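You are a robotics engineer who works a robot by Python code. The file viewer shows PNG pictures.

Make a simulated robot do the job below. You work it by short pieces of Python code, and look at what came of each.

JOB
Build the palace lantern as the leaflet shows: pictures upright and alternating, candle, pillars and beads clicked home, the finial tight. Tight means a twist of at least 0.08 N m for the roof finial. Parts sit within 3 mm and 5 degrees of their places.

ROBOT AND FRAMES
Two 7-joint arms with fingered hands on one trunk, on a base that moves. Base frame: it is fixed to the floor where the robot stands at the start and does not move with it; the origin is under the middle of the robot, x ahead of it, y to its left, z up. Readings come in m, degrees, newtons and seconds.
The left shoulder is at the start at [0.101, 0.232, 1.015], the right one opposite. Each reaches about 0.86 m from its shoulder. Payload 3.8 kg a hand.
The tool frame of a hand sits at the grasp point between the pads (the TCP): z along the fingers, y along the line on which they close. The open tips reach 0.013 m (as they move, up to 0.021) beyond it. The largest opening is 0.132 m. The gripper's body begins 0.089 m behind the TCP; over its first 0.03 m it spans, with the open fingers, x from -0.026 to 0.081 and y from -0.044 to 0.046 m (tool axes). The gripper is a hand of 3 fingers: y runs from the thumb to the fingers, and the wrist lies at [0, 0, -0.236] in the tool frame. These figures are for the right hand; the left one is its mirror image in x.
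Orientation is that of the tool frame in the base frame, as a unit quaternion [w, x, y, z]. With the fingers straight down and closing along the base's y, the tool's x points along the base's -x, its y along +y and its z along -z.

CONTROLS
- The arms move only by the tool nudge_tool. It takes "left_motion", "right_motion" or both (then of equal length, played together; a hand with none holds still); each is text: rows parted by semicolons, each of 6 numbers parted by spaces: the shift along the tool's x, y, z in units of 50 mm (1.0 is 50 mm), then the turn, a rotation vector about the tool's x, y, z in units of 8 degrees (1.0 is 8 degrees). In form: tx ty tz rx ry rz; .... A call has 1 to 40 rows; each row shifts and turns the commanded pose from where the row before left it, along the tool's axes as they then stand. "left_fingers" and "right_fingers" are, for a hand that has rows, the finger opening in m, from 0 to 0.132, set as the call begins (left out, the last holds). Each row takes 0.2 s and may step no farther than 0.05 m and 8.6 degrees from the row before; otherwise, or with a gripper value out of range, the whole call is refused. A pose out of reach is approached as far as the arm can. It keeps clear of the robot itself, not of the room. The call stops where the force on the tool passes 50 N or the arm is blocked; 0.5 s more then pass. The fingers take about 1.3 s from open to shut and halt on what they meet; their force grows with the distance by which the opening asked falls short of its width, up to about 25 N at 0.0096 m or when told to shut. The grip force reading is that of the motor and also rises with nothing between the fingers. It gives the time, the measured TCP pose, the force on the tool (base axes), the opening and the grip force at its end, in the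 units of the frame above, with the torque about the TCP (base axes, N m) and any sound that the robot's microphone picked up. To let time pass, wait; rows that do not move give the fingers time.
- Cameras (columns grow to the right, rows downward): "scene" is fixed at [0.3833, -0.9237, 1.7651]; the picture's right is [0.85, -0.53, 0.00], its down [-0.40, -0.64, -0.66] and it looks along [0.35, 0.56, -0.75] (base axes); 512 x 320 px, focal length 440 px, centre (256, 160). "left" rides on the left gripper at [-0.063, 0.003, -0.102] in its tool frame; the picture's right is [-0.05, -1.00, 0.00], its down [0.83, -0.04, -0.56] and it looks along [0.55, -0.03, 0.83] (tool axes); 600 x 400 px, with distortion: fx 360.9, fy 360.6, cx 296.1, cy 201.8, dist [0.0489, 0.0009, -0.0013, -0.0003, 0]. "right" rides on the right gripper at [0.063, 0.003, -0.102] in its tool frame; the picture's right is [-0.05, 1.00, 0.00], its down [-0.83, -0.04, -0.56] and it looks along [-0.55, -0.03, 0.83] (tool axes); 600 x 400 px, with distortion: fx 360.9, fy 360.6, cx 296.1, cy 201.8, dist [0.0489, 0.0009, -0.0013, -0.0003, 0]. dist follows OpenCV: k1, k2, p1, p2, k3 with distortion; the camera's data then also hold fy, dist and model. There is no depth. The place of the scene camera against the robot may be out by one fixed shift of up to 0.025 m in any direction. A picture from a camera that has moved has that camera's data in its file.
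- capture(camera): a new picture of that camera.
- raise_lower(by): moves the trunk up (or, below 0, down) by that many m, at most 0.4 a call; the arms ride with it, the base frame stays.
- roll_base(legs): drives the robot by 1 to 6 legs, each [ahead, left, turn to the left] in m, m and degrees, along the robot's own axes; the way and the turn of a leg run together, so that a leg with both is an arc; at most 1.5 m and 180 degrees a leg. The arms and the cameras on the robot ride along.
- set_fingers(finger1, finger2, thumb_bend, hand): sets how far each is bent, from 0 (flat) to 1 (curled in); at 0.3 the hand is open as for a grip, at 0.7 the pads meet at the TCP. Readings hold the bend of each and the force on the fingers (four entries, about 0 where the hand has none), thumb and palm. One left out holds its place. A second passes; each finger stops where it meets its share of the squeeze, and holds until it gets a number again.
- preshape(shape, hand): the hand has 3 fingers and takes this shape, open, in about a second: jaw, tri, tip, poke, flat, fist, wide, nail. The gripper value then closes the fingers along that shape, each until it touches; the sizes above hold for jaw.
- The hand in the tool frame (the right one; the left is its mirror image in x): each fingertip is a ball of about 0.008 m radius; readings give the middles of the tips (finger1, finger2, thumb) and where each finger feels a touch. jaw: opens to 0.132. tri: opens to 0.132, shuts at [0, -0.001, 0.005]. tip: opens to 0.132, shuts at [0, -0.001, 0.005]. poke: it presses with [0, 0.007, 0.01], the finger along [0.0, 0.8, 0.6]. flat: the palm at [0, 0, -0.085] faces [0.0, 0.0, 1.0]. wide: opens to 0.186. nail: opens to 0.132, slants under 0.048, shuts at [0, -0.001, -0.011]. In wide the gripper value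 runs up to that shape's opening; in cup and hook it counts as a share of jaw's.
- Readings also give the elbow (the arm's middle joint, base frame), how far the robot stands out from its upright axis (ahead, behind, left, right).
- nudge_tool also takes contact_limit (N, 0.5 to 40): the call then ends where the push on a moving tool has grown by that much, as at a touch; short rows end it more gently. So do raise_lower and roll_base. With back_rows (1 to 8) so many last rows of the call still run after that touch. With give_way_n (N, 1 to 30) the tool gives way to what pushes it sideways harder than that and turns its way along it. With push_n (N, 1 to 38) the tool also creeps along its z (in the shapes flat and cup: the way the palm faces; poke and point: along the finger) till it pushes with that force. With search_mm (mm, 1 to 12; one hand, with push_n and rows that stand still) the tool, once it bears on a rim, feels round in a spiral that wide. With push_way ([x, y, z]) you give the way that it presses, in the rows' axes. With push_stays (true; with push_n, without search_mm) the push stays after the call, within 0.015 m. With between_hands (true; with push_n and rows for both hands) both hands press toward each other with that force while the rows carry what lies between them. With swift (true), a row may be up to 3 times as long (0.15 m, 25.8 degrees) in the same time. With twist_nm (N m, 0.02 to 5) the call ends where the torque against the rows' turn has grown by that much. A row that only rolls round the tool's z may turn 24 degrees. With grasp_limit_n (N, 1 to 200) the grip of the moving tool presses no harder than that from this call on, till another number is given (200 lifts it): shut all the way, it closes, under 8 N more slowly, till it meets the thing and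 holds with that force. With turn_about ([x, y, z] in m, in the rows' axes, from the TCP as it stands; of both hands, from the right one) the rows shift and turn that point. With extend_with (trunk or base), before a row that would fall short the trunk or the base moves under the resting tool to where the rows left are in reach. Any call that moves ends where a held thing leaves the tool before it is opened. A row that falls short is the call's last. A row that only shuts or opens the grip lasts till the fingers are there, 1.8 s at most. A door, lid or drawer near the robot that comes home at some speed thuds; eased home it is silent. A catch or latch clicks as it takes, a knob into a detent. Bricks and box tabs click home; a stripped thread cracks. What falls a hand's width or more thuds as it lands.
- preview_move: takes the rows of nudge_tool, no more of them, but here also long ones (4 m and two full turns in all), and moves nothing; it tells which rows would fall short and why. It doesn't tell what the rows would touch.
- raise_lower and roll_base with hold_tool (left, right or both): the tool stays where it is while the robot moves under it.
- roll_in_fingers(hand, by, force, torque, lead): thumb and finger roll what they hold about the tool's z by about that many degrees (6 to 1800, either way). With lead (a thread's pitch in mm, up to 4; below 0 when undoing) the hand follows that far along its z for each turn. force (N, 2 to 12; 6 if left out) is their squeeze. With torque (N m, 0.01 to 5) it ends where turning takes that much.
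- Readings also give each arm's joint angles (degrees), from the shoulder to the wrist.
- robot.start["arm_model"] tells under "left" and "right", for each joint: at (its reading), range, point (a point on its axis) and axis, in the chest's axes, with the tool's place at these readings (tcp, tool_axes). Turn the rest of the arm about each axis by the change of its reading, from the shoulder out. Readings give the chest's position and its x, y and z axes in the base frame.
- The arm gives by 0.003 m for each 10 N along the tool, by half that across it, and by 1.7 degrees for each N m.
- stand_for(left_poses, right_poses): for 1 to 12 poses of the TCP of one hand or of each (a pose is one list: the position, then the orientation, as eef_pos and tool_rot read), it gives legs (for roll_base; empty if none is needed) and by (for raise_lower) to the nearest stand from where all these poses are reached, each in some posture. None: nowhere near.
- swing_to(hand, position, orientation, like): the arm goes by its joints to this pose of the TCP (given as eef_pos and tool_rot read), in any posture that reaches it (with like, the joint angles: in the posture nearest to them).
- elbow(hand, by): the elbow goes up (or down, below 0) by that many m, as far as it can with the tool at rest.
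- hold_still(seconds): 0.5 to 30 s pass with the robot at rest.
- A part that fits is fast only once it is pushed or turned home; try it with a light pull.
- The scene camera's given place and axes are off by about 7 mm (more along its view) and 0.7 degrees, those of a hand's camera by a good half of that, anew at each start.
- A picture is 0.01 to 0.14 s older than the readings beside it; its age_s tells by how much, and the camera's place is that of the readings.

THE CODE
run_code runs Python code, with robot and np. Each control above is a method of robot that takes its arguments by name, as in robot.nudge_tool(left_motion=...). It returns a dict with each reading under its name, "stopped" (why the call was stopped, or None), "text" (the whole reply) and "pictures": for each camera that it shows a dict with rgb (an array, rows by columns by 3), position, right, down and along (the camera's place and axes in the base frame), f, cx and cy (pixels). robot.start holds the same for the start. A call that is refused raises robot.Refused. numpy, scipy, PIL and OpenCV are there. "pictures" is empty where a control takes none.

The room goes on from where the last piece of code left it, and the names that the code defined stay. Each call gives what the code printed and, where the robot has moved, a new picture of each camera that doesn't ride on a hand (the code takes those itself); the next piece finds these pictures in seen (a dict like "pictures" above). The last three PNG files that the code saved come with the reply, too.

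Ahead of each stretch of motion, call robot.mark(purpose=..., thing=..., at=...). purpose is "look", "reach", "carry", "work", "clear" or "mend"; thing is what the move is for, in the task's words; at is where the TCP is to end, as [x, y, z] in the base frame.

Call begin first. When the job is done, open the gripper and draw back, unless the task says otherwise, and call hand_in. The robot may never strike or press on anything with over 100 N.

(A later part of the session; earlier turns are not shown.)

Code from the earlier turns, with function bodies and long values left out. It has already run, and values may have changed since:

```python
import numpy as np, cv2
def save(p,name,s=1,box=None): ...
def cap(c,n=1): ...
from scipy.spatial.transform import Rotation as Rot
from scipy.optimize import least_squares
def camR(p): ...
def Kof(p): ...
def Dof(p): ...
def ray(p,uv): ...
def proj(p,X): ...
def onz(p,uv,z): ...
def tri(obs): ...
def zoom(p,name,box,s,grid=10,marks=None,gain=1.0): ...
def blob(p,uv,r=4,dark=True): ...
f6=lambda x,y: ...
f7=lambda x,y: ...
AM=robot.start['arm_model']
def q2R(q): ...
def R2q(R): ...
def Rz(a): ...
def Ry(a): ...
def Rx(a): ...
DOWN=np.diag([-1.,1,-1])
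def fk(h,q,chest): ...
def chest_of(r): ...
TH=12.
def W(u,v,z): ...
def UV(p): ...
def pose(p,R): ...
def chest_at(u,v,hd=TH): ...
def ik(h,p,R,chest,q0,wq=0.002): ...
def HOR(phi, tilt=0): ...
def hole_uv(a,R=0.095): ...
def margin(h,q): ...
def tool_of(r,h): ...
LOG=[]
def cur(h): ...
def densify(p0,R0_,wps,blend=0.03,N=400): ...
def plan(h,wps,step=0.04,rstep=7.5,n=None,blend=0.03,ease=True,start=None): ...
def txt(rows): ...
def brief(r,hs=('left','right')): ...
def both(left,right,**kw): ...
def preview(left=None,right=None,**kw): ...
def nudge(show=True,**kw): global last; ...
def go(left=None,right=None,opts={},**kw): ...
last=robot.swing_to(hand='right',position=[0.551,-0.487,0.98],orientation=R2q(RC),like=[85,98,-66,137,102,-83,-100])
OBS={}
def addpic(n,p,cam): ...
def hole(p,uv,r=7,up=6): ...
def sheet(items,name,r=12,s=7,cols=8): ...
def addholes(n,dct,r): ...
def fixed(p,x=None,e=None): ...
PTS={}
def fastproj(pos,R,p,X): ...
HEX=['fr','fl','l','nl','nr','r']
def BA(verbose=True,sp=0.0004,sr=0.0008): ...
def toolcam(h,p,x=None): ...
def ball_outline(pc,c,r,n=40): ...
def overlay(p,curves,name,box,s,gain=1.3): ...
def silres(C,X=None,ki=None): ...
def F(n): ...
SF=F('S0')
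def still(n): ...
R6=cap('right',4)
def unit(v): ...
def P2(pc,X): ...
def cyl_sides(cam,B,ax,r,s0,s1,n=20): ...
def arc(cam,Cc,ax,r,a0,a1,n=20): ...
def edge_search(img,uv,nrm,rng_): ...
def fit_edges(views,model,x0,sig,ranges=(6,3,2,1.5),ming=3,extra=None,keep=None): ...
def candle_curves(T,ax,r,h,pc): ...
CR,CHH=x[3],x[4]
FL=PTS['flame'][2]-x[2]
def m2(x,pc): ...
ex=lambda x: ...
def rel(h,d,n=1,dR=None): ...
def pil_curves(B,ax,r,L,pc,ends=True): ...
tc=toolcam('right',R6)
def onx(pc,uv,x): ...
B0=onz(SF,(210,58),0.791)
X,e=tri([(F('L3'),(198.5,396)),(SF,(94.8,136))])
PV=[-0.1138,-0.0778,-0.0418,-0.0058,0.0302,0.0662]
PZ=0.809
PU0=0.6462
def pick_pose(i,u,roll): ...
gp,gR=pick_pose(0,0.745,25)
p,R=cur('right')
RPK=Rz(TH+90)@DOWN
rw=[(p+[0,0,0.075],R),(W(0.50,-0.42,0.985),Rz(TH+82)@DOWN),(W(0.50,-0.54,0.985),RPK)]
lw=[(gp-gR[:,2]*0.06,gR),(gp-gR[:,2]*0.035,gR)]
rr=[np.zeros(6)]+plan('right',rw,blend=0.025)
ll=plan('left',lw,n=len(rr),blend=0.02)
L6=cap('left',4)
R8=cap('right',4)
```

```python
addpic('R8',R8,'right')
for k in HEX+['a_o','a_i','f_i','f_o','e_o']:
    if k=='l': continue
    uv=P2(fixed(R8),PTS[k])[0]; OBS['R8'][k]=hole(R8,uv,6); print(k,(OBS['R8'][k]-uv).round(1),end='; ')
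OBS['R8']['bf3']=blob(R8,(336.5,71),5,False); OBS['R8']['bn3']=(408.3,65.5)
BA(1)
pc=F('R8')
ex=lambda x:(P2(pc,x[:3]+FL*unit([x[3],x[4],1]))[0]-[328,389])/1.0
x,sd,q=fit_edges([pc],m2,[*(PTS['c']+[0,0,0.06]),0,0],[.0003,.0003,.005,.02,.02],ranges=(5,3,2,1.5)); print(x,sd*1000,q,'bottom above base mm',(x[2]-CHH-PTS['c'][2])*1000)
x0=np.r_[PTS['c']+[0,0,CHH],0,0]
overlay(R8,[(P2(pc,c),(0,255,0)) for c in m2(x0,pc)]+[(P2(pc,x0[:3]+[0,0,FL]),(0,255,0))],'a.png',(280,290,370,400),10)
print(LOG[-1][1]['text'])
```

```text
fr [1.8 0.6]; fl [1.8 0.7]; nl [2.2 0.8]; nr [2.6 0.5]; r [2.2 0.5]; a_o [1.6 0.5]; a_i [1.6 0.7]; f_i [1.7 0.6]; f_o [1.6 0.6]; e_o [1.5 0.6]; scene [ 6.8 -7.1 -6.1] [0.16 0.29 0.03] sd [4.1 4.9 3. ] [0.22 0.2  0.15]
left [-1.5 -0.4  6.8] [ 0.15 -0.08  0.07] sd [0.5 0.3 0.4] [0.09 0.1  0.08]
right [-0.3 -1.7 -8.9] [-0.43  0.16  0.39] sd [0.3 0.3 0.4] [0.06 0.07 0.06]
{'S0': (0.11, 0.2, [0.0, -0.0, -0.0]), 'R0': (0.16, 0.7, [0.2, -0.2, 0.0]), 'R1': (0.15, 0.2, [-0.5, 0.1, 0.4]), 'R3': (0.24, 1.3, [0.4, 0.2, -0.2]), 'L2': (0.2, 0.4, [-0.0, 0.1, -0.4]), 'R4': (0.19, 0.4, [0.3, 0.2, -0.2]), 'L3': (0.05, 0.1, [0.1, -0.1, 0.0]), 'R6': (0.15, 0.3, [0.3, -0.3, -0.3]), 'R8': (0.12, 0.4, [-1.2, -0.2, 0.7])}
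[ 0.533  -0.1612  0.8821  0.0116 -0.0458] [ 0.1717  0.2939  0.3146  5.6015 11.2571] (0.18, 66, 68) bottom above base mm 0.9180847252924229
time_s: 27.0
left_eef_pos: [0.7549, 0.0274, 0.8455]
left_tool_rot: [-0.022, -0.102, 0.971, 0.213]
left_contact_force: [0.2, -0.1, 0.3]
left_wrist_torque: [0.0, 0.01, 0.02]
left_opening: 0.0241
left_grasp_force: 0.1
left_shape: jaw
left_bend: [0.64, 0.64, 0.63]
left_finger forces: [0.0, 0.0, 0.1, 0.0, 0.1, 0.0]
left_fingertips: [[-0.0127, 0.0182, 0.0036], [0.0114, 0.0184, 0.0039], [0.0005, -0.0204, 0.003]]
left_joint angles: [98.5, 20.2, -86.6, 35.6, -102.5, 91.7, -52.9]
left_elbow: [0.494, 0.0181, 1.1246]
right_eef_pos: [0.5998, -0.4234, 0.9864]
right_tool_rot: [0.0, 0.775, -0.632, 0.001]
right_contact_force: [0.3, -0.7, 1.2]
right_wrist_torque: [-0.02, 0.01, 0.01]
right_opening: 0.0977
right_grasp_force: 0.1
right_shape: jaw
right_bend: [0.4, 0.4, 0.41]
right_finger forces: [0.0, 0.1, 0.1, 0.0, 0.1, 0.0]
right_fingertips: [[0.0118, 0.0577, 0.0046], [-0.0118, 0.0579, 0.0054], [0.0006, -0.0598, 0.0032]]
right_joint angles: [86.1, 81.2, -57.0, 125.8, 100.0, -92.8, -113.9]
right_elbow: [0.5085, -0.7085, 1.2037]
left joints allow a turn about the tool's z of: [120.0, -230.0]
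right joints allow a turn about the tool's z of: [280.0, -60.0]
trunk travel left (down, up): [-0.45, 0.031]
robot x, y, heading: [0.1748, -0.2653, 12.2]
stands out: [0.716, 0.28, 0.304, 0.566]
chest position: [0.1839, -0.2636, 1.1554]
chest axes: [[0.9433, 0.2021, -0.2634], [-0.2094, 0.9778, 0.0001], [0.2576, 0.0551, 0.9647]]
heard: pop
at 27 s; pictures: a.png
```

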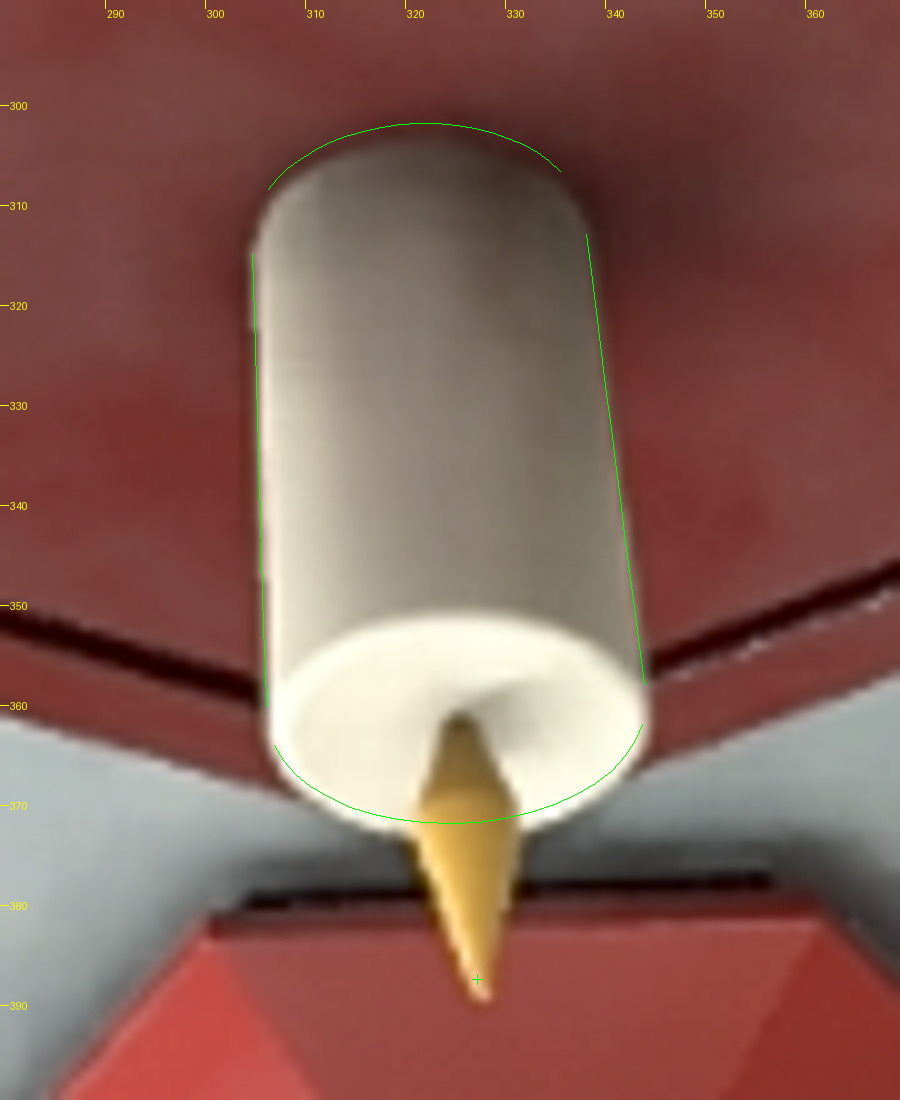

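```python
C=PTS['c']
robot.mark(purpose='mend',thing='candle',at=[C[0],C[1],0.865])
g=np.array([C[0],C[1],0.866])-RPK[:,1]*0.0015
wp=[(g+[0,0,0.085],RPK),(g,RPK)]
preview(right=wp)
go(right=wp,opts=dict(right_fingers=0.058))
R9=cap('right',3); save(R9,'a.png',2)
def campose_tool(h,pc):
    """true tool pose from a corrected camera"""
    tc=toolcam(h,pc); Rt=camR(pc)@camR(tc).T; return np.array(pc['position'])-Rt@tc['position'],Rt
tc=toolcam('right',R9)
def m3(x,pc): return candle_curves(x[:3],unit([x[3],x[4],-1]),CR,CHH,pc)
x,sd,q=fit_edges([tc],m3,[0,0.001,-0.016,0,0],[.003,.003,.002,.03,.03],ranges=(8,4,2,1.5)); print(x,q)
```

```text
11 rows: every row is in reach
right fingertips at the last pose, as now bent (base frame): [[0.481, -0.185, 0.86], [0.476, -0.161, 0.86], [0.593, -0.148, 0.861]]
right p [ 0.5347 -0.1609  0.8643] uv [ 0.4896 -0.2686] F [0.0, -0.3, -0.1] T [0.02, 0.01, -0.01] open 0.0571 g 0.0 q [ 92  30 -74 106  80 -89 -85] elb [ 0.488 -0.568  1.111]
  >> right joints allow a turn about the tool's z of: [260.0, -80.0]
   11 rows; err mm [ 0.1 -0.  -1.7] deg [0. 0. 0.]
[-0.0004  0.0027 -0.0175  0.0113 -0.0004] (0.13, 67, 67)
at 30 s; pictures: scene, a.png
```

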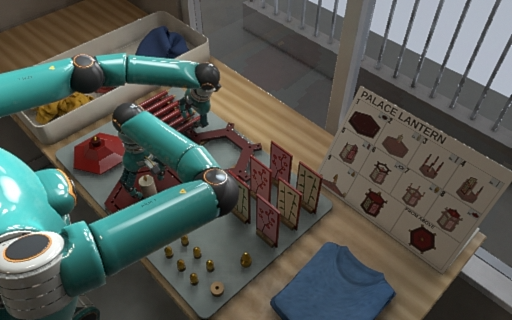

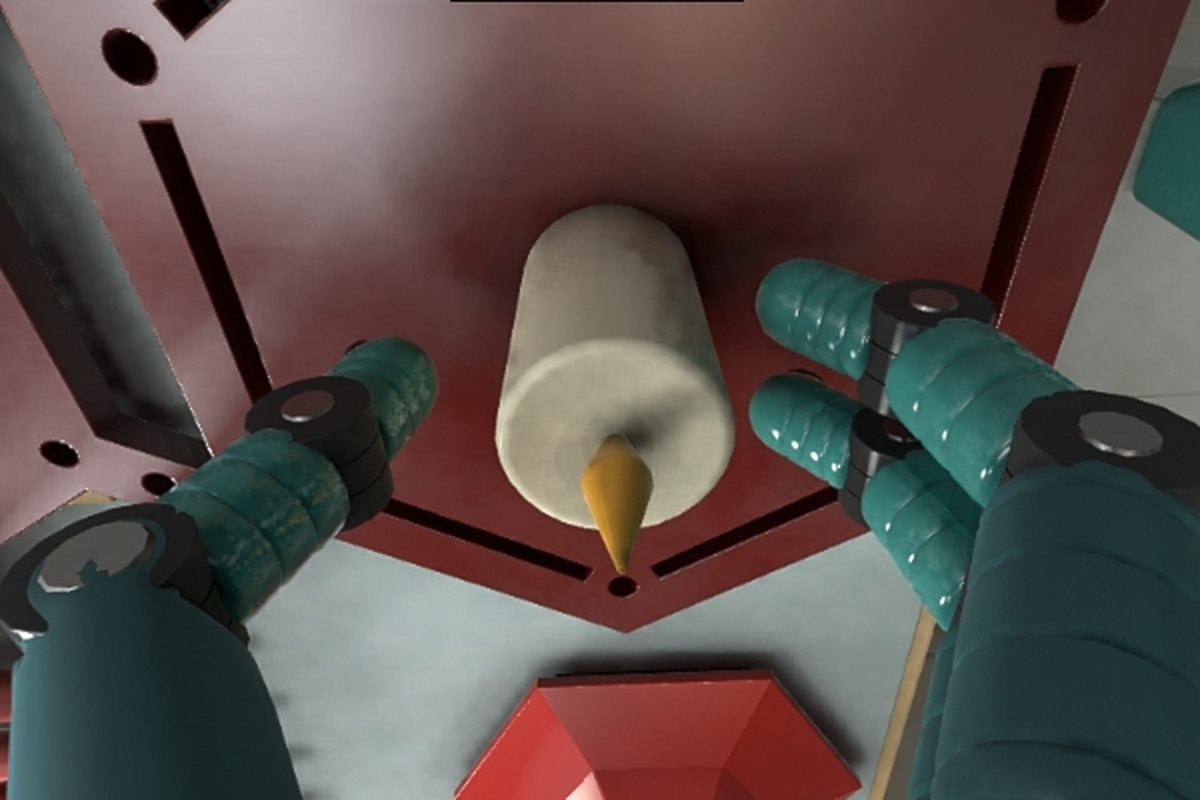

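```python
nudge(right_motion=still(6),right_fingers=0.0); print(last['right_finger forces'],last['time_s'])
nudge(right_motion=still(5),push_n=14); print(last['right_finger forces'],last['time_s'],last['right_mean force'])
```

```text
right p [ 0.5346 -0.1606  0.8641] uv [ 0.4895 -0.2682] F [-1.7, -0.1, 0.0] T [0.02, 0.02, -0.02] open 0.0301 g 25.0 q [ 92  30 -74 106  80 -89 -85] elb [ 0.488 -0.568  1.111]
  >> right joints allow a turn about the tool's z of: [260.0, -80.0]
[12.4, 12.7, 0.0, 0.1, 23.8, 0.0] 31.8
right p [ 0.5339 -0.1599  0.8619] uv [ 0.489  -0.2674] F [-1.7, -1.9, 14.3] T [0.0, 0.04, 0.0] open 0.0312 g 24.6 q [ 92  30 -74 106  80 -89 -85] elb [ 0.487 -0.568  1.108]
  >> right joints allow a turn about the tool's z of: [260.0, -80.0] | heard: snap
[14.9, 15.4, 0.0, 0.1, 26.6, 0.0] 33.0 [-1.81, -1.61, 11.83]
at 33 s; pictures: scene
```

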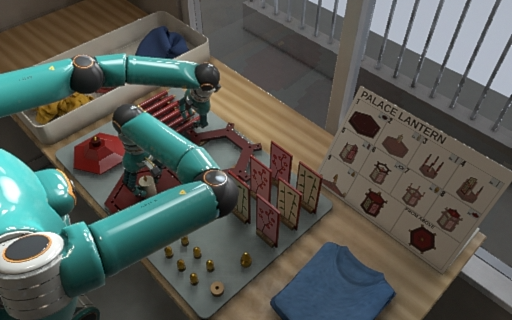

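```python
robot.mark(purpose='clear',thing='candle',at=W(0.50,-0.54,0.985).tolist())
nudge(right_motion=still(1),right_fingers=0.10); print(last['right_finger forces'],last['time_s'],last['right_fingertips'])
```

```text
right p [ 0.5336 -0.1605  0.8624] uv [ 0.4886 -0.2679] F [0.5, -0.6, -0.2] T [0.0, -0.01, -0.02] open 0.0991 g 0.1 q [ 92  30 -74 106  80 -89 -85] elb [ 0.485 -0.566  1.109]
  >> right joints allow a turn about the tool's z of: [260.0, -80.0]
[0.0, 0.0, 0.0, 0.1, 0.0, 0.1] 35.6 [[0.0124, 0.0579, 0.0052], [-0.012, 0.0577, 0.0064], [-0.0002, -0.0599, 0.0043]]
at 36 s; pictures: scene
```

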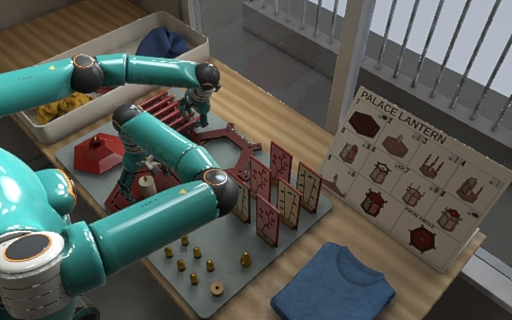

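```python
L7=cap('left',4)
PR=0.0087; PLEN=0.1408
def pil_model(B,ax,pc,r=None):
    cam=pc['position']; r=r or PR
    return cyl_sides(cam,B,ax,r,0.032,PLEN-0.003,36)+[arc(cam,B+ax*0.0003,ax,r-0.0002,-70,-25,5),arc(cam,B+ax*0.0003,ax,r-0.0002,25,70,5)]
def rack_pose(pic,idx,show=None):
    """true left tool pose from pillars idx lying in the rack"""
    def cam_of(x): return fixed(pic,e=np.r_[x[:6]])
    pic['cam']='left'; pc0=fixed(pic); R0_=camR(pc0); o0=pc0['position']
    def model(x,pc):
        # move the world instead of the camera
        Rn=R0_@Rot.from_rotvec(x[3:6]).as_matrix(); on=o0+R0_@x[:3]; T=R0_@Rn.T; out=[]
        for i in idx:
            B=T@(W(PU0,PV[i],PZ)-on)+o0; ax=T@W(1,0,0); out+=pil_model(B,ax,pc)
            out+=[arc(o0,B+ax*(PLEN-0.0002),ax,PR-0.0002,105,140,5),arc(o0,B+ax*(PLEN-0.0002),ax,PR-0.0002,220,255,5)]
        return out
    x,sd,q=fit_edges([pc0],model,np.zeros(6),[.0007]*3+[.0015]*3,ranges=(5,3,2,1.5))
    if show: overlay(pic,[(P2(pc0,c),(0,255,0)) for c in model(x,pc0)],show,(100,0,450,350),3)
    return campose_tool('left',cam_of(x)),x,q
(tp,tR),x,q=rack_pose(L7,[0,1],'a.png'); print(x*1000,q); print(UV(tp),UV(cur('left')[0]))
print('to go (tool)',tR.T@(gp-tp)*1000,Rot.from_matrix(tR.T@gR).as_rotvec(degrees=True))
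```

```text
[-0.2768 -1.3853  2.796   0.1279 -2.0273 -0.7966] (0.45, 149, 174)
[ 0.7441 -0.1286  0.8438] [ 0.7449 -0.1301  0.8457]
to go (tool) [-0.9363 -1.1955 33.3272] [-0.1175 -0.09   -0.0761]
at 36 s; pictures: a.png
```

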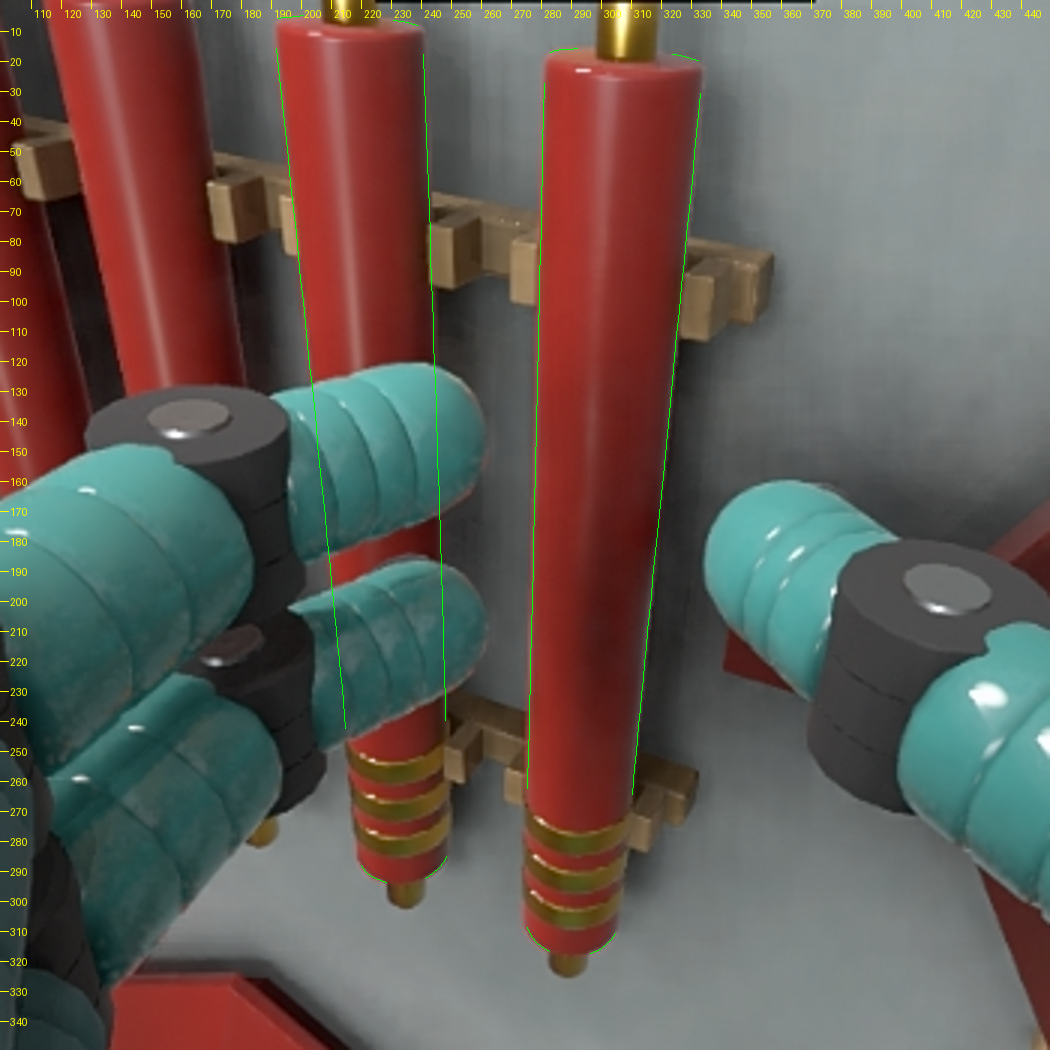

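```python
pc7=fixed(L7); o7=pc7['position']; R7_=camR(pc7)
def model(x,pc):
    u0,v0,z,sp,r,L,rc=x[:7]; out=[]; o=pc['position']
    T=np.eye(3); on=o
    if pc is pc7: Rn=R7_@Rot.from_rotvec(x[10:13]).as_matrix(); on=o7+R7_@x[7:10]; T=R7_@Rn.T
    for i in (range(3) if pc is not pc7 else range(3)):
        B=T@(W(u0,v0+sp*i,z)-on)+o; ax=T@W(1,0,0)
        if pc.get('cam')=='left':
            out+=cyl_sides(o,B,ax,r,0.032 if (i==0 or pc is not pc7) else 0.11,L-0.003,24)
            if i<2 or pc is not pc7: out+=[arc(o,B+ax*rc,ax,r,-70,-30,5),arc(o,B+ax*rc,ax,r,30,70,5)]
            if i<2: out+=[arc(o,B+ax*(L-rc),ax,r,105,140,5),arc(o,B+ax*(L-rc),ax,r,220,255,5)]
        elif i==0 or pc is pcs[2]:
            out+=cyl_sides(o,B,ax,r,0.035 if pc is pcs[1] else 0.001,0.08 if pc is pcs[1] else 0.024,14)
    return out
pcs=[F('L3'),F('R8'),F('R6'),pc7]
x,sd,q=fit_edges(pcs,model,[PU0,PV[0],PZ,0.036,0.0088,PLEN,0.0003]+[0]*6,[.002,.002,.002,.0003,.0005,.002,1e-5]+[.0006]*3+[.001]*3,ranges=(4,3,2,1.5)); print(x*1000,sd*1000,q)
overlay(L7,[(P2(pc7,c),(0,255,0)) for c in model(x,pc7)],'a.png',(100,0,450,350),3)
overlay(R6,[(P2(pcs[2],c),(0,255,0)) for c in model(x,pcs[2])],'b.png',(140,305,290,400),7)
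tp,tR=campose_tool('left',fixed(L7,e=x[7:13])); print(UV(tp),UV(cur('left')[0]))
```

```text
[ 645.7267 -114.3276  809.1359   36.0868    8.8033  141.3761    0.3      -0.1079   -0.7089    1.5354    0.2761    0.1366   -0.0367] [0.1344 0.0443 0.0925 0.0349 0.0196 0.158  0.01   0.1464 0.2003 0.1813 0.9229 0.8291 0.6687] (0.24, 453, 478)
[ 0.7443 -0.1296  0.8449] [ 0.7449 -0.1301  0.8457]
at 36 s; pictures: a.png, b.png
```

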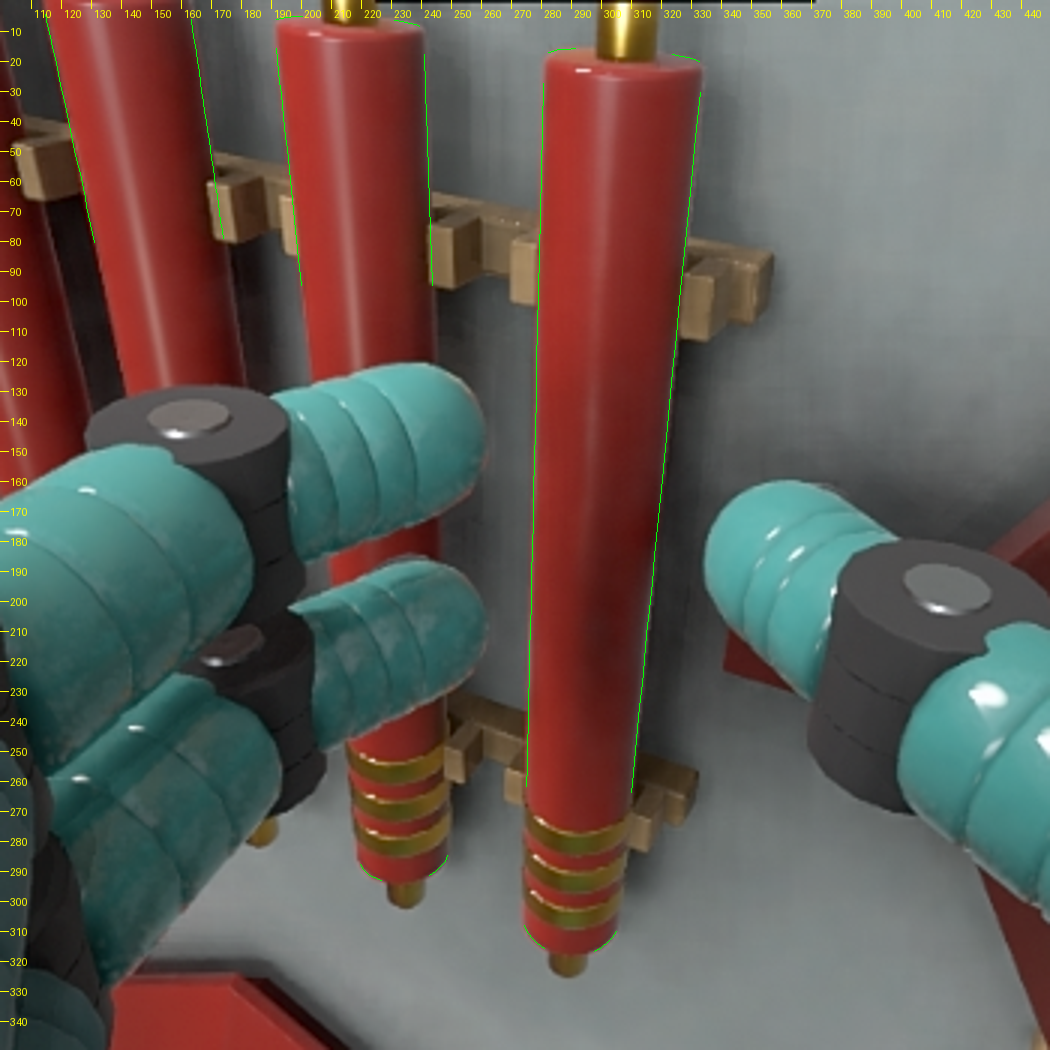

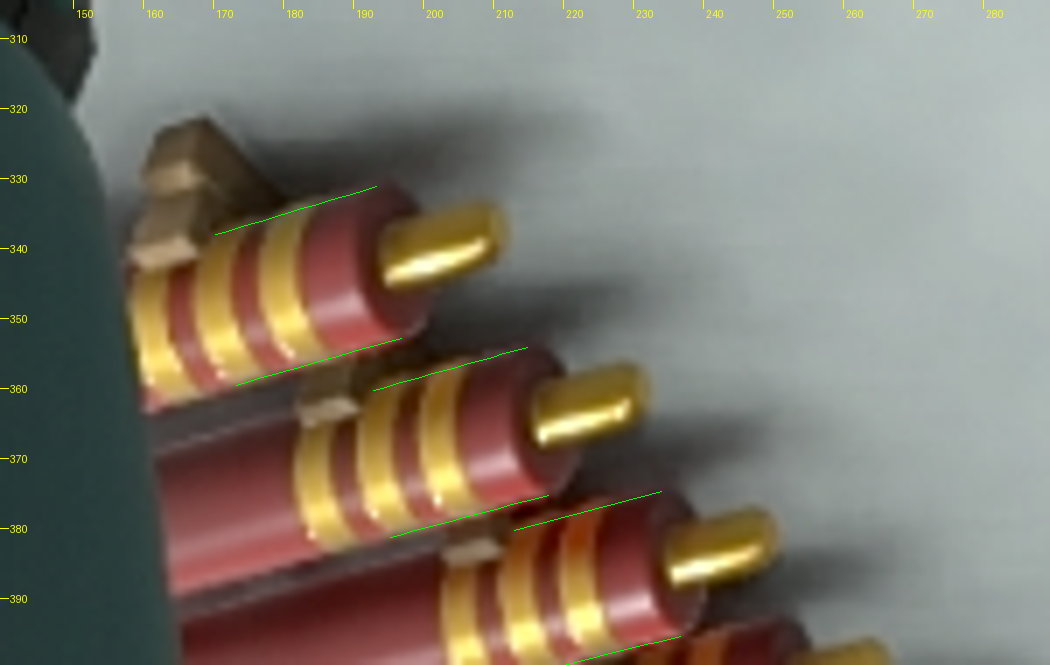

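```python
PU0,PZ,PR,PLEN=x[0],x[2],x[4],x[5]; PV=[x[1]+0.036*i for i in range(6)]
def pick_pose(i,u,roll):
    R=Rz(TH)@Rx(roll)@DOWN
    return W(u,PV[i],PZ)-R[:,2]*0.0045+R[:,1]*0.0006,R
gp,gR=pick_pose(0,0.745,25)
p,R=cur('right'); rw=[(p+[0,0,0.075],R),(W(0.50,-0.42,0.985),RPK),(W(0.50,-0.54,0.985),RPK)]
rr=plan('right',rw,blend=0.025); ll=plan('left',[(gp,gR)],n=len(rr),start=(tp,tR))
robot.mark(purpose='reach',thing='pillar',at=gp.tolist())
nudge(left_motion=txt(ll),right_motion=txt(rr)); print(last['left_finger forces'],UV(cur('left')[0]-gp))
L8=cap('left',3); save(L8,'a.png',2); R10=cap('right',4)
def pil_in_tool(pic,x0=None,sig=(.003,.002,.002,.03,.03),ranges=(8,4,2,1.5),show=None,su=0.0993):
    tc=toolcam('left',pic)
    def model(x,pc):
        ax=unit([-1,x[3],x[4]]); Bp=np.array([su+x[0],x[1],x[2]]); B=np.array([0,x[1],x[2]])-ax*(su+x[0]); cam=pc['position']
        return cyl_sides(cam,B,ax,PR,0.032,0.066,12)+cyl_sides(cam,B,ax,PR,su+0.022,PLEN-0.002,12)+cyl_sides(cam,B,ax,PR,0.002,0.005,3)+[arc(cam,B+ax*0.0003,ax,PR,-70,-30,6),arc(cam,B+ax*0.0003,ax,PR,30,70,6),arc(cam,B+ax*(PLEN-0.0003),ax,PR,110,145,6),arc(cam,B+ax*(PLEN-0.0003),ax,PR,215,250,6)]
    x,sd,q=fit_edges([tc],model,[0,0,0.0045,0,0] if x0 is None else x0,sig,ranges=ranges)
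    if show: overlay(pic,[(P2(tc,c),(0,255,0)) for c in model(x,tc)],show,(150,0,450,400),3)
    ax=unit([-1,x[3],x[4]]); B=np.array([0,x[1],x[2]])-ax*(su+x[0])
    print('pillar in tool mm',(x[:3]*1000).round(1),'deg',np.degrees(x[3:]).round(2),q)
    return B,ax
B,ax=pil_in_tool(L8,show='b.png')
pc=fixed(R10); print([(hole(R10,P2(pc,PTS[k])[0],6)-P2(pc,PTS[k])[0]).round(1) for k in ('r','fr','nr','fl','nl')])
print(np.abs(R10['rgb'][295:395,295:355].astype(int)-R8['rgb'][295:395,295:355]).mean())
```

```text
left p [0.7524 0.0412 0.8139] uv [ 0.7445 -0.1161] F [-1.1, -0.6, 2.2] T [-0.05, -0.02, 0.01] open 0.0222 g 0.0 q [  96   18  -88   32 -104   88  -55] elb [ 0.486 -0.089  1.105]
right p [ 0.6043 -0.4261  0.9781] uv [ 0.5025 -0.5424] F [0.2, -0.2, -0.4] T [0.0, 0.04, 0.01] open 0.0991 g 0.0 q [  83   81  -55  125   98  -93 -115] elb [ 0.351 -0.801  1.194]
  >> left joints allow a turn about the tool's z of: [110.0, -230.0] | right joints allow a turn about the tool's z of: [290.0, -50.0]
[0.0, 0.0, 0.0, 0.1, 2.0, 0.1] [-0.0005 -0.0004  0.0004]
pillar in tool mm [0.5 0.1 5.5] deg [-0.12  0.55] (0.28, 76, 78)
Traceback (most recent call last):
  File "code41", line 23, in <module>
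    pc=fixed(R10); print([(hole(R10,P2(pc,PTS[k])[0],6)-P2(pc,PTS[k])[0]).round(1) for k in ('r','fr','nr','fl','nl')])
  File "code19", line 9, in fixed
    x=CORR[p['cam']] if x is None else x
           ~^^^^^^^
KeyError: 'cam'
at 38 s; pictures: scene, a.png, b.png
```

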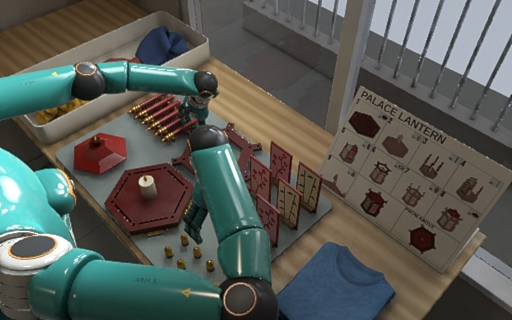

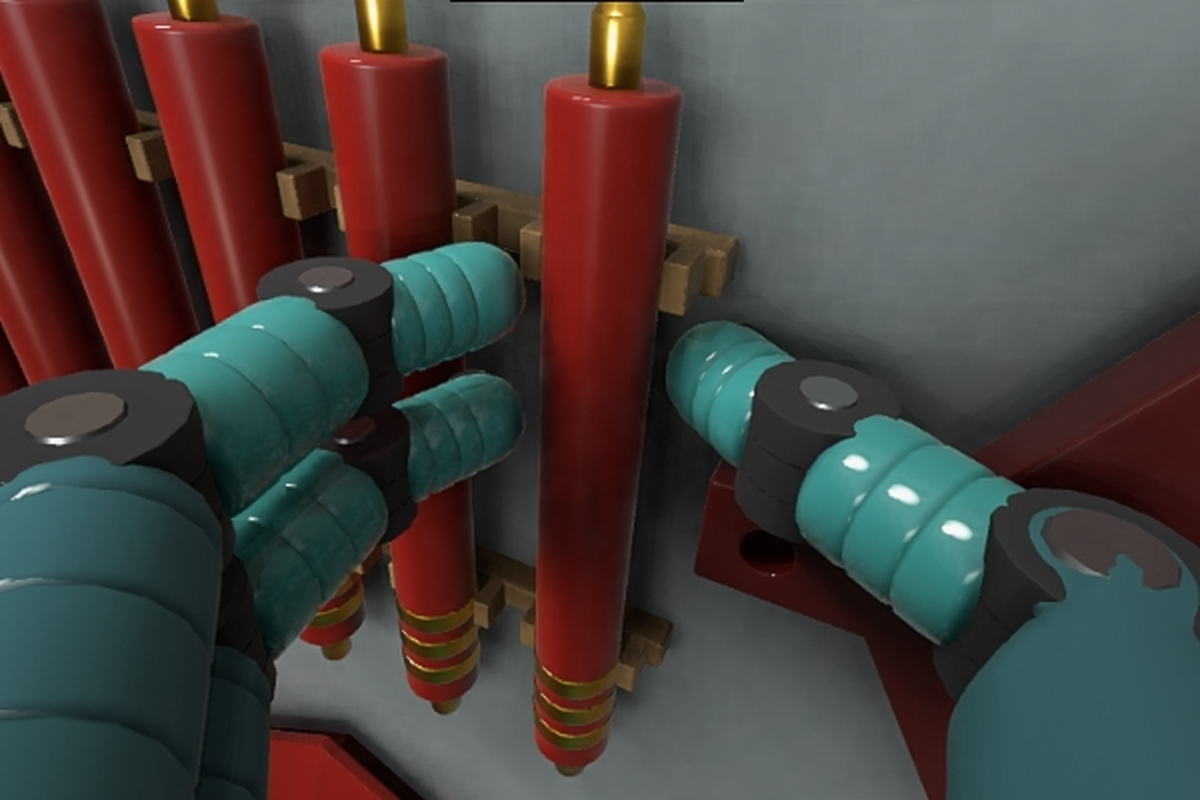

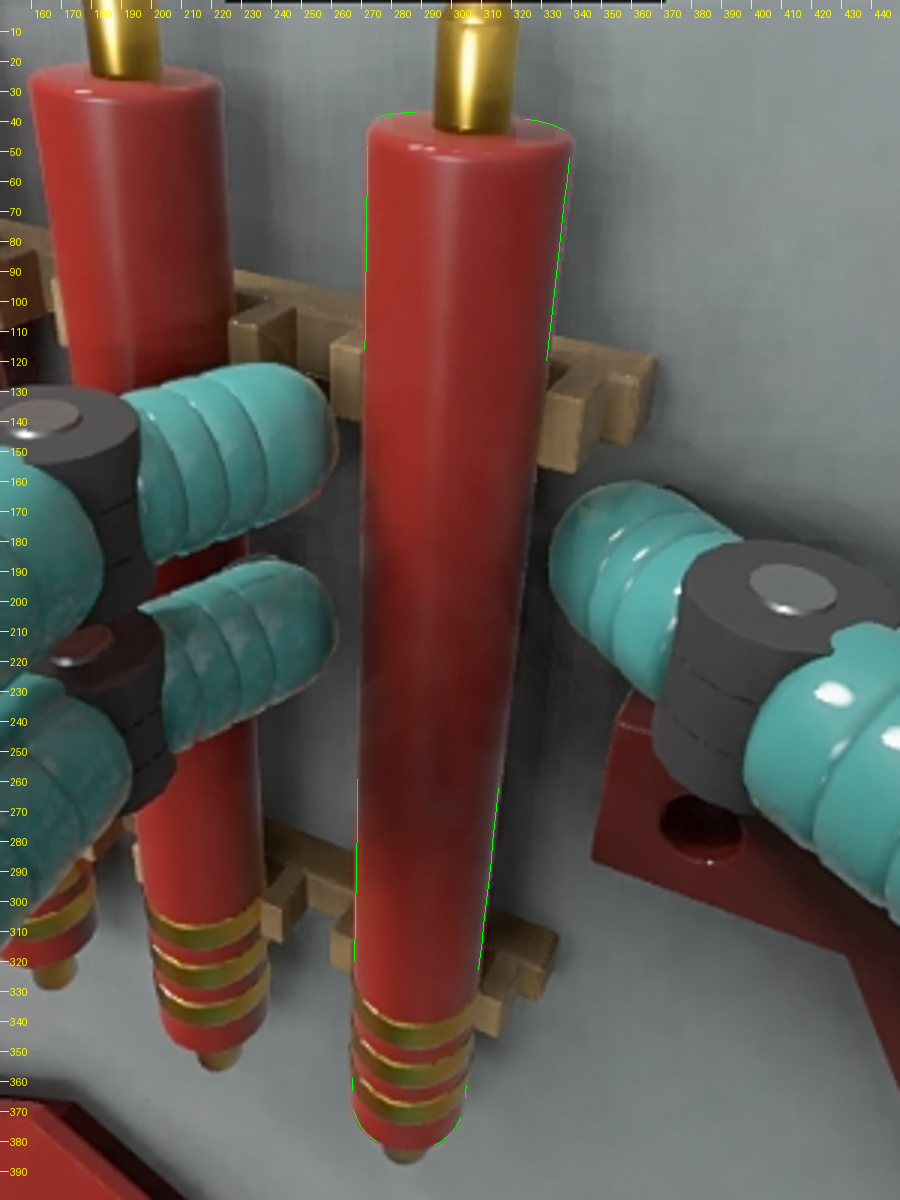

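```python
_cap=cap
def cap(c,n=3):
    p=_cap(c,n); p['cam']=c; return p
R10['cam']='right'
def locate(pic,keys,r=None,verbose=True,maxd=5,pts=None):
    """refine this picture's pose on known holes"""
    pts=pts or PTS
    pc=fixed(pic); ob={}
    for k in keys:
        uv=P2(pc,pts[k])[0]; D=np.linalg.norm(pts[k]-pc['position']); rr=r or int(np.clip(0.004*361/D*1.45+2,6,20))
        if not(rr*0.6<uv[0]<600-rr*0.6 and rr*0.6<uv[1]<400-rr*0.6): continue
        try: h=hole(pic,uv,rr)
        except Exception: continue
        if np.linalg.norm(h-uv)<maxd*max(1,0.25/D): ob[k]=h
    ks=list(ob); X=np.array([pts[k] for k in ks]); U=np.array([ob[k] for k in ks]); sg=np.array([.0006]*3+[.001]*3)
    s=least_squares(lambda y:np.r_[(P2(fixed(pic,e=y*sg),X)-U).ravel()/0.3,y],np.zeros(6),loss='cauchy',f_scale=2)
    if verbose: print('locate',{k:round(float(np.linalg.norm(d)*0.3),1) for k,d in zip(ks,s.fun[:-6].reshape(-1,2))},(s.x*sg*1000).round(1))
    return fixed(pic,e=s.x*sg),ob
pc,ob=locate(R10,['r','fr','nr','fl','nl','a_o','a_i','f_i','f_o'])
x,sd,q=fit_edges([pc],m2,[*(PTS['c']+[0,0,0.06]),0,0],[.0003,.0003,.005,.005,.005],ranges=(5,3,2,1.5)); print(x,q,'bottom above base mm',(x[2]-CHH-PTS['c'][2])*1000)
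x,sd,q=fit_edges([F('R8')],m2,[*(PTS['c']+[0,0,0.06]),0,0],[.0003,.0003,.005,.005,.005],ranges=(5,3,2,1.5)); print('before',(x[2]-CHH-PTS['c'][2])*1000)
print(Rot.from_matrix(cur('right')[1]@RPK.T).as_rotvec(degrees=True), last['left_touch'])
nudge(left_motion=still(1),left_fingers=0.0); print(last['left_finger forces'],last['left_fingertips'],last.get('left_touch'))
L9=cap('left'); B,ax=pil_in_tool(L9,show='b.png')
```

```text
locate {'r': 0.1, 'fr': 0.1, 'nr': 0.3, 'fl': 0.0, 'nl': 0.1, 'a_o': 0.1, 'a_i': 0.1, 'f_i': 0.2, 'f_o': 0.1} [-0.   0.6  0.8 -0.4  0.3  0.1]
[ 0.5328 -0.1612  0.8811  0.0071 -0.0281] (0.18, 64, 67) bottom above base mm -0.08716493463079011
before 1.076864184893056
[-0.0721 -0.0891  0.1792] [None, None, [0.003, -0.0221, 0.014]]
left p [0.7524 0.0417 0.8135] uv [ 0.7446 -0.1156] F [-0.3, -0.1, 0.3] T [-0.02, -0.02, 0.01] open 0.0126 g 25.1 q [  96   18  -88   32 -104   88  -54] elb [ 0.486 -0.089  1.105]
  >> left joints allow a turn about the tool's z of: [110.0, -230.0]
[11.6, 11.2, 0.1, 0.0, 22.3, 0.0] [[-0.012, 0.0147, 0.005], [0.012, 0.0147, 0.0048], [0.0004, -0.0141, 0.0039]] [[-0.0114, 0.0104, 0.0053], [0.0115, 0.0093, 0.0046], [-0.0001, -0.0092, 0.0037]]
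pillar in tool mm [0.6 0.4 4.1] deg [0.13 0.13] (0.24, 76, 78)
at 39 s; pictures: scene, b.png
```

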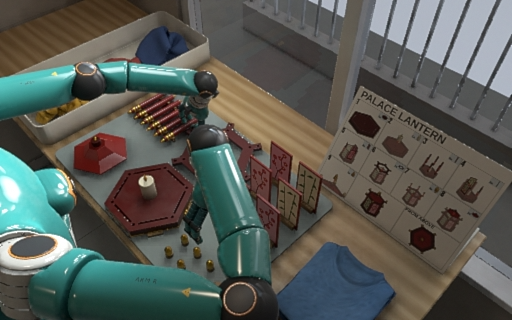

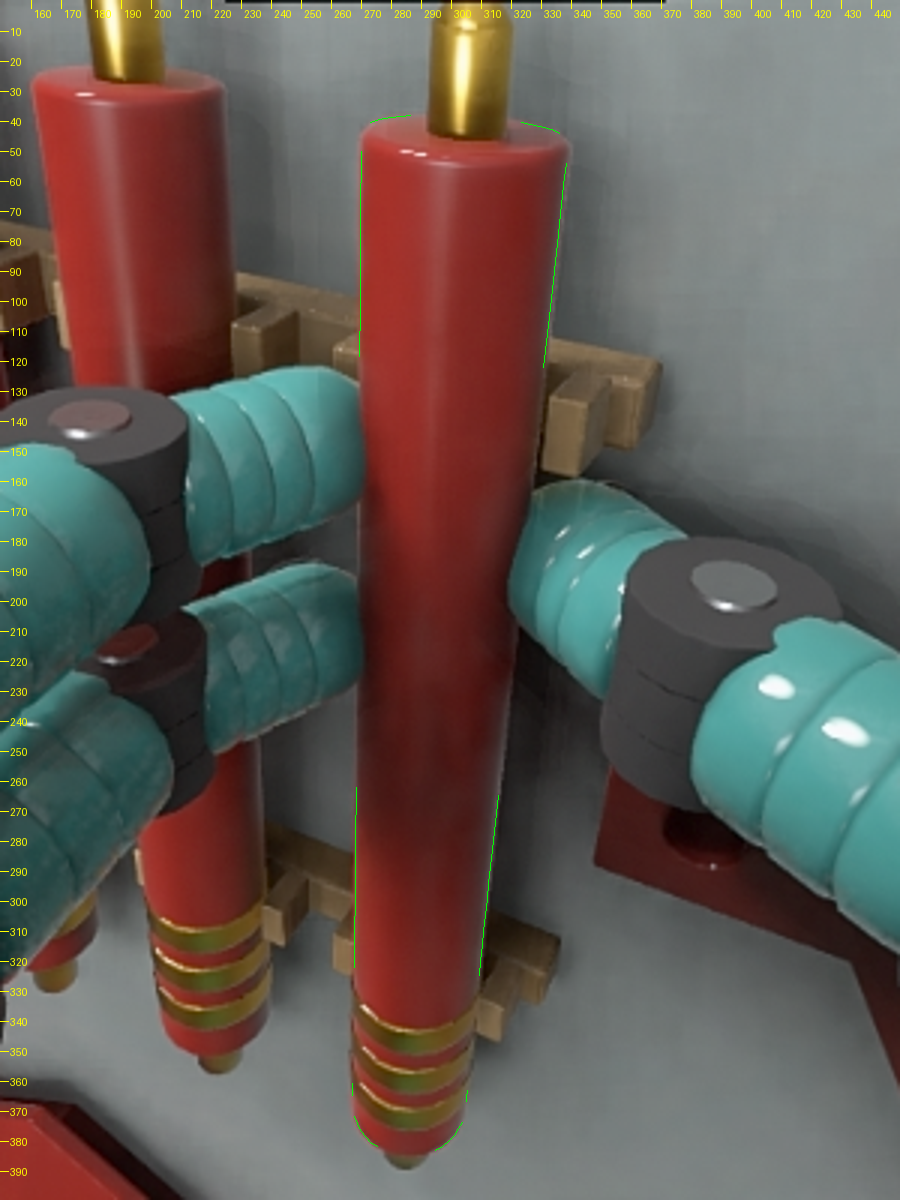

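```python
def jac(h,q,chest):
    m=AM[h]; R=np.eye(3); t=np.zeros(3); P=[];A=[]
    for i in range(7):
        p=np.array(m['point'][i]); a=unit(m['axis'][i]); P.append(R@p+t); A.append(R@a)
        Ri=Rot.from_rotvec(a*np.radians(q[i]-m['at'][i])).as_matrix(); t=R@(p-Ri@p)+t; R=R@Ri
    cp,cR=chest; e=R@np.array(m['tcp'])+t; P=np.array(P);A=np.array(A)
    return cp+cR@e,cR@R@np.array(m['tool_axes']).T,np.r_[cR@np.cross(A,e-P).T,cR@A.T],cp+P@cR.T
def rows_to_poses(rows,start,sub=3):
    p,R=start; p=np.array(p,float); out=[]
    for r in rows:
        for k in range(1,sub+1): out.append((p+R@r[:3]*0.05*k/sub,R@Rot.from_rotvec(r[3:]*8*k/sub,degrees=True).as_matrix()))
        p,R=out[-1]
    return out
def sim(h,poses,q0=None):
    q=np.array(last[h+'_joint angles'] if q0 is None else q0,float); ch=chest_of(last); lo,hi=np.array(AM[h]['range']).T; out=[]
    for p,R in poses:
        for _ in range(6):
            a,Ra,J,P=jac(h,q,ch); e=np.r_[p-a,Rot.from_matrix(R@Ra.T).as_rotvec()]
            mg=np.minimum(q-lo,hi-q); w=np.clip(mg/25,0.03,1); Jw=J*w
            q=np.clip(q+np.degrees(w*(Jw.T@np.linalg.solve(Jw@Jw.T+1e-5*np.eye(6),e))),lo,hi)
        a,Ra,J,P=jac(h,q,ch); out.append((q.copy(),P,np.linalg.norm(a-p)))
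    return out
def seg(a,b,r,n=None):
    a=np.array(a,float);b=np.array(b,float); n=n or max(2,int(np.linalg.norm(b-a)/0.008)+1)
    return np.c_[np.linspace(a,b,n),np.full(n,r)]
def hand_balls(h,opening):
    s=1 if h=='right' else -1; o=opening/2+0.008; k=min(0.043+0.3*max(opening-0.02,0),0.057); j=min(o+0.016,max(o+0.004,0.05)) ; out=[]
    for x in (0.012,-0.012): out+=[seg([x,o,0.005],[x,j,-0.015],0.0085),seg([x,j,-0.015],[x,k,-0.048],0.0105),seg([x,k,-0.048],[x,0.03,-0.09],0.013)]
    out+=[seg([0,-o,0.004],[0,-o-0.007,-0.016],0.0085),seg([0,-o-0.007,-0.016],[0,-k-0.002,-0.046],0.0105),seg([0,-k-0.002,-0.046],[0,-0.03,-0.09],0.013)]
    out+=[seg([0,y,-0.11],[0,y,-0.14],0.028) for y in (-0.018,0.018)]+[seg([0,0,-0.17],[0,0,-0.236],0.046),seg([s*0.063,0,-0.106],[s*0.04,0,-0.14],0.022)]
    return np.concatenate(out)
def Wb(b): b=np.array(b,float); b[:,:3]=b[:,:3]@Rz(TH).T; return b
OBST={}
Cc=PTS['c']; BZ=Cc[2]
OBST['candle']=np.concatenate([seg(Cc+[0,0,0.01],Cc+[0,0,0.047],0.021),seg(Cc+[0,0,0.06],Cc+[0,0,0.083],0.005)])
OBST['roof']=Wb(np.concatenate([seg([0.48,-0.022,0.83],[0.48,-0.022,0.85],0.015),seg([0.48,-0.022,0.85],[0.48,-0.022,0.872],0.004),[[0.48,-0.022,0.78,0.065]]]))
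OBST['box']=Wb(np.concatenate([seg([0.43,0.13,z],[1.03,0.13,z],0.004) for z in (0.82,0.85,0.876)]+[seg([0.43,0.13,z],[0.43,0.4,z],0.004) for z in (0.85,0.876)]))
for i,u in enumerate((0.633,0.708,0.783)):
    for j,v in enumerate((-0.465,-0.565)):
        OBST['panel%d%d'%(i,j)]=Wb(np.concatenate([seg([u,v-0.037,z],[u,v+0.037,z],0.003) for z in np.arange(0.81,0.945,0.0165)]))
def arm_balls(P): return np.concatenate([seg(P[5],P[3],0.05),seg(P[3],P[1],0.06)])
def other_balls(h):
    o='right' if h=='left' else 'left'; p,R=cur(o); b=hand_balls(o,last[o+'_opening']); b[:,:3]=b[:,:3]@R.T+p
    return np.concatenate([b,arm_balls(jac(o,np.array(last[o+'_joint angles']),chest_of(last))[3])])
from scipy.spatial.distance import cdist
def check(h,rows,held=None,opening=0.02,start=None,q0=None,skip=(),other=True,show=0.035):
    poses=rows_to_poses(rows,start or cur(h)); S=sim(h,poses,q0); hb=hand_balls(h,opening); best={}
    ob={k:v for k,v in OBST.items() if k not in skip}
    if other: ob['otherarm']=other_balls(h)
    for i,((p,R),(q,P,e)) in enumerate(zip(poses,S)):
        parts={'hand':np.c_[hb[:,:3]@R.T+p,hb[:,3]],'arm':arm_balls(P)}
        if held is not None: parts['held']=np.c_[held[:,:3]@R.T+p,held[:,3]]
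        for pn,b in parts.items():
            ds={k:(cdist(b[:,:3],o[:,:3])-b[:,3:]-o[:,3]).min() for k,o in ob.items()}
            uv=b[:,:3]@Rz(TH); ong=uv[:,0]>0.33
            if ong.any(): ds['table']=(b[ong,2]-b[ong,3]-0.7935).min()
            onb=np.linalg.norm(b[:,:2]-Cc[:2],axis=1)<0.125+b[:,3]
            if onb.any(): ds['base']=(b[onb,2]-b[onb,3]-BZ).min()
            for k,d in ds.items():
                if d<best.get((pn,k),(9,))[0]: best[(pn,k)]=(d,i//3+1)
    print(len(rows),'rows; clear mm:',{a+'-'+b:(int(d*1000),i) for (a,b),(d,i) in best.items() if d<show},'| q',S[-1][0].round(0),'elb',UV(S[-1][1][3]).round(3),'ikerr',round(max(s[2] for s in S)*1000,1))
    return poses[-1],S[-1][0]
def slerp(A,B,t): return A@Rot.from_rotvec(Rot.from_matrix(A.T@B).as_rotvec()*t).as_matrix()
def align(a,b):
    v=np.cross(a,b); s=np.linalg.norm(v); return Rot.from_rotvec(v/max(s,1e-12)*np.arctan2(s,a@b)).as_matrix()
PIN=0.0142
def ins_pose(k,phi,B,ax,gap):
    R=HOR(phi); R=align(R@ax,np.array([0,0,1.]))@R
    return PTS[k]+[0,0,gap+PIN]-R@B,R
def carry_rows(k,phi,B,ax,via=None,gap=0.008):
    p,R=cur('left'); hp,hR=ins_pose(k,phi,B,ax,gap)
    w1=p+[0,0,0.045]; w3=hp+[0,0,0.045]
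    mid=0.55*w1+0.45*w3+[0,0,0.06] if via is None else via
    return plan('left',[(w1,R),(mid,slerp(R,hR,0.5)),(w3,hR),(hp,hR)],blend=0.03)
heldP=lambda B,ax: np.concatenate([seg(B+ax*0.005,B+ax*(PLEN-0.005),PR),seg(B-ax*(PIN-0.003),B,0.003),seg(B+ax*PLEN,B+ax*(PLEN+0.009),0.003)])
for phi in (-40,-50):
    rows=carry_rows('r',phi,B,ax); allr=rows+[np.array([0.022/0.05,0,0,0,0,0])]
    check('left',allr,heldP(B,ax),opening=0.035); print(robot.preview_move(left_motion=txt(allr))['text'])
```

```text
19 rows; clear mm: {'hand-candle': (14, 19), 'hand-table': (4, 1), 'held-candle': (11, 13), 'held-table': (14, 1), 'held-base': (-14, 19)} | q [ -66.  147.  121.  144. -146.  115.  172.] elb [0.366 0.134 1.278] ikerr 488.9
left hand would fall short: row 12, 13, 14, 15, 16, 17, 18, 19 (row 12: joint 5 at its end (1 is at the shoulder); short by 0.008 m and 2.0 degrees; another posture of the arm reaches the last pose; with extend_with the robot looks for a place from which the rows are in reach)
left fingertips at the last pose, as now bent (base frame): [[0.563, -0.247, 0.935], [0.563, -0.247, 0.911], [0.548, -0.272, 0.923]]
19 rows; clear mm: {'hand-candle': (7, 19), 'hand-table': (4, 1), 'held-candle': (11, 13), 'held-table': (14, 1), 'held-base': (-14, 19)} | q [ -13.  -23.  -19.  127. -128.   54. -163.] elb [ 0.038 -0.186  0.876] ikerr 65.8
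left hand would fall short: row 12, 13, 14, 15, 16, 17, 18, 19 (row 12: joint 5 at its end (1 is at the shoulder); short by 0.005 m and 1.0 degrees; another posture of the arm reaches the last pose; with extend_with the robot looks for a place from which the rows are in reach)
left fingertips at the last pose, as now bent (base frame): [[0.565, -0.248, 0.934], [0.565, -0.248, 0.91], [0.546, -0.271, 0.922]]
at 39 s; pictures: scene
```

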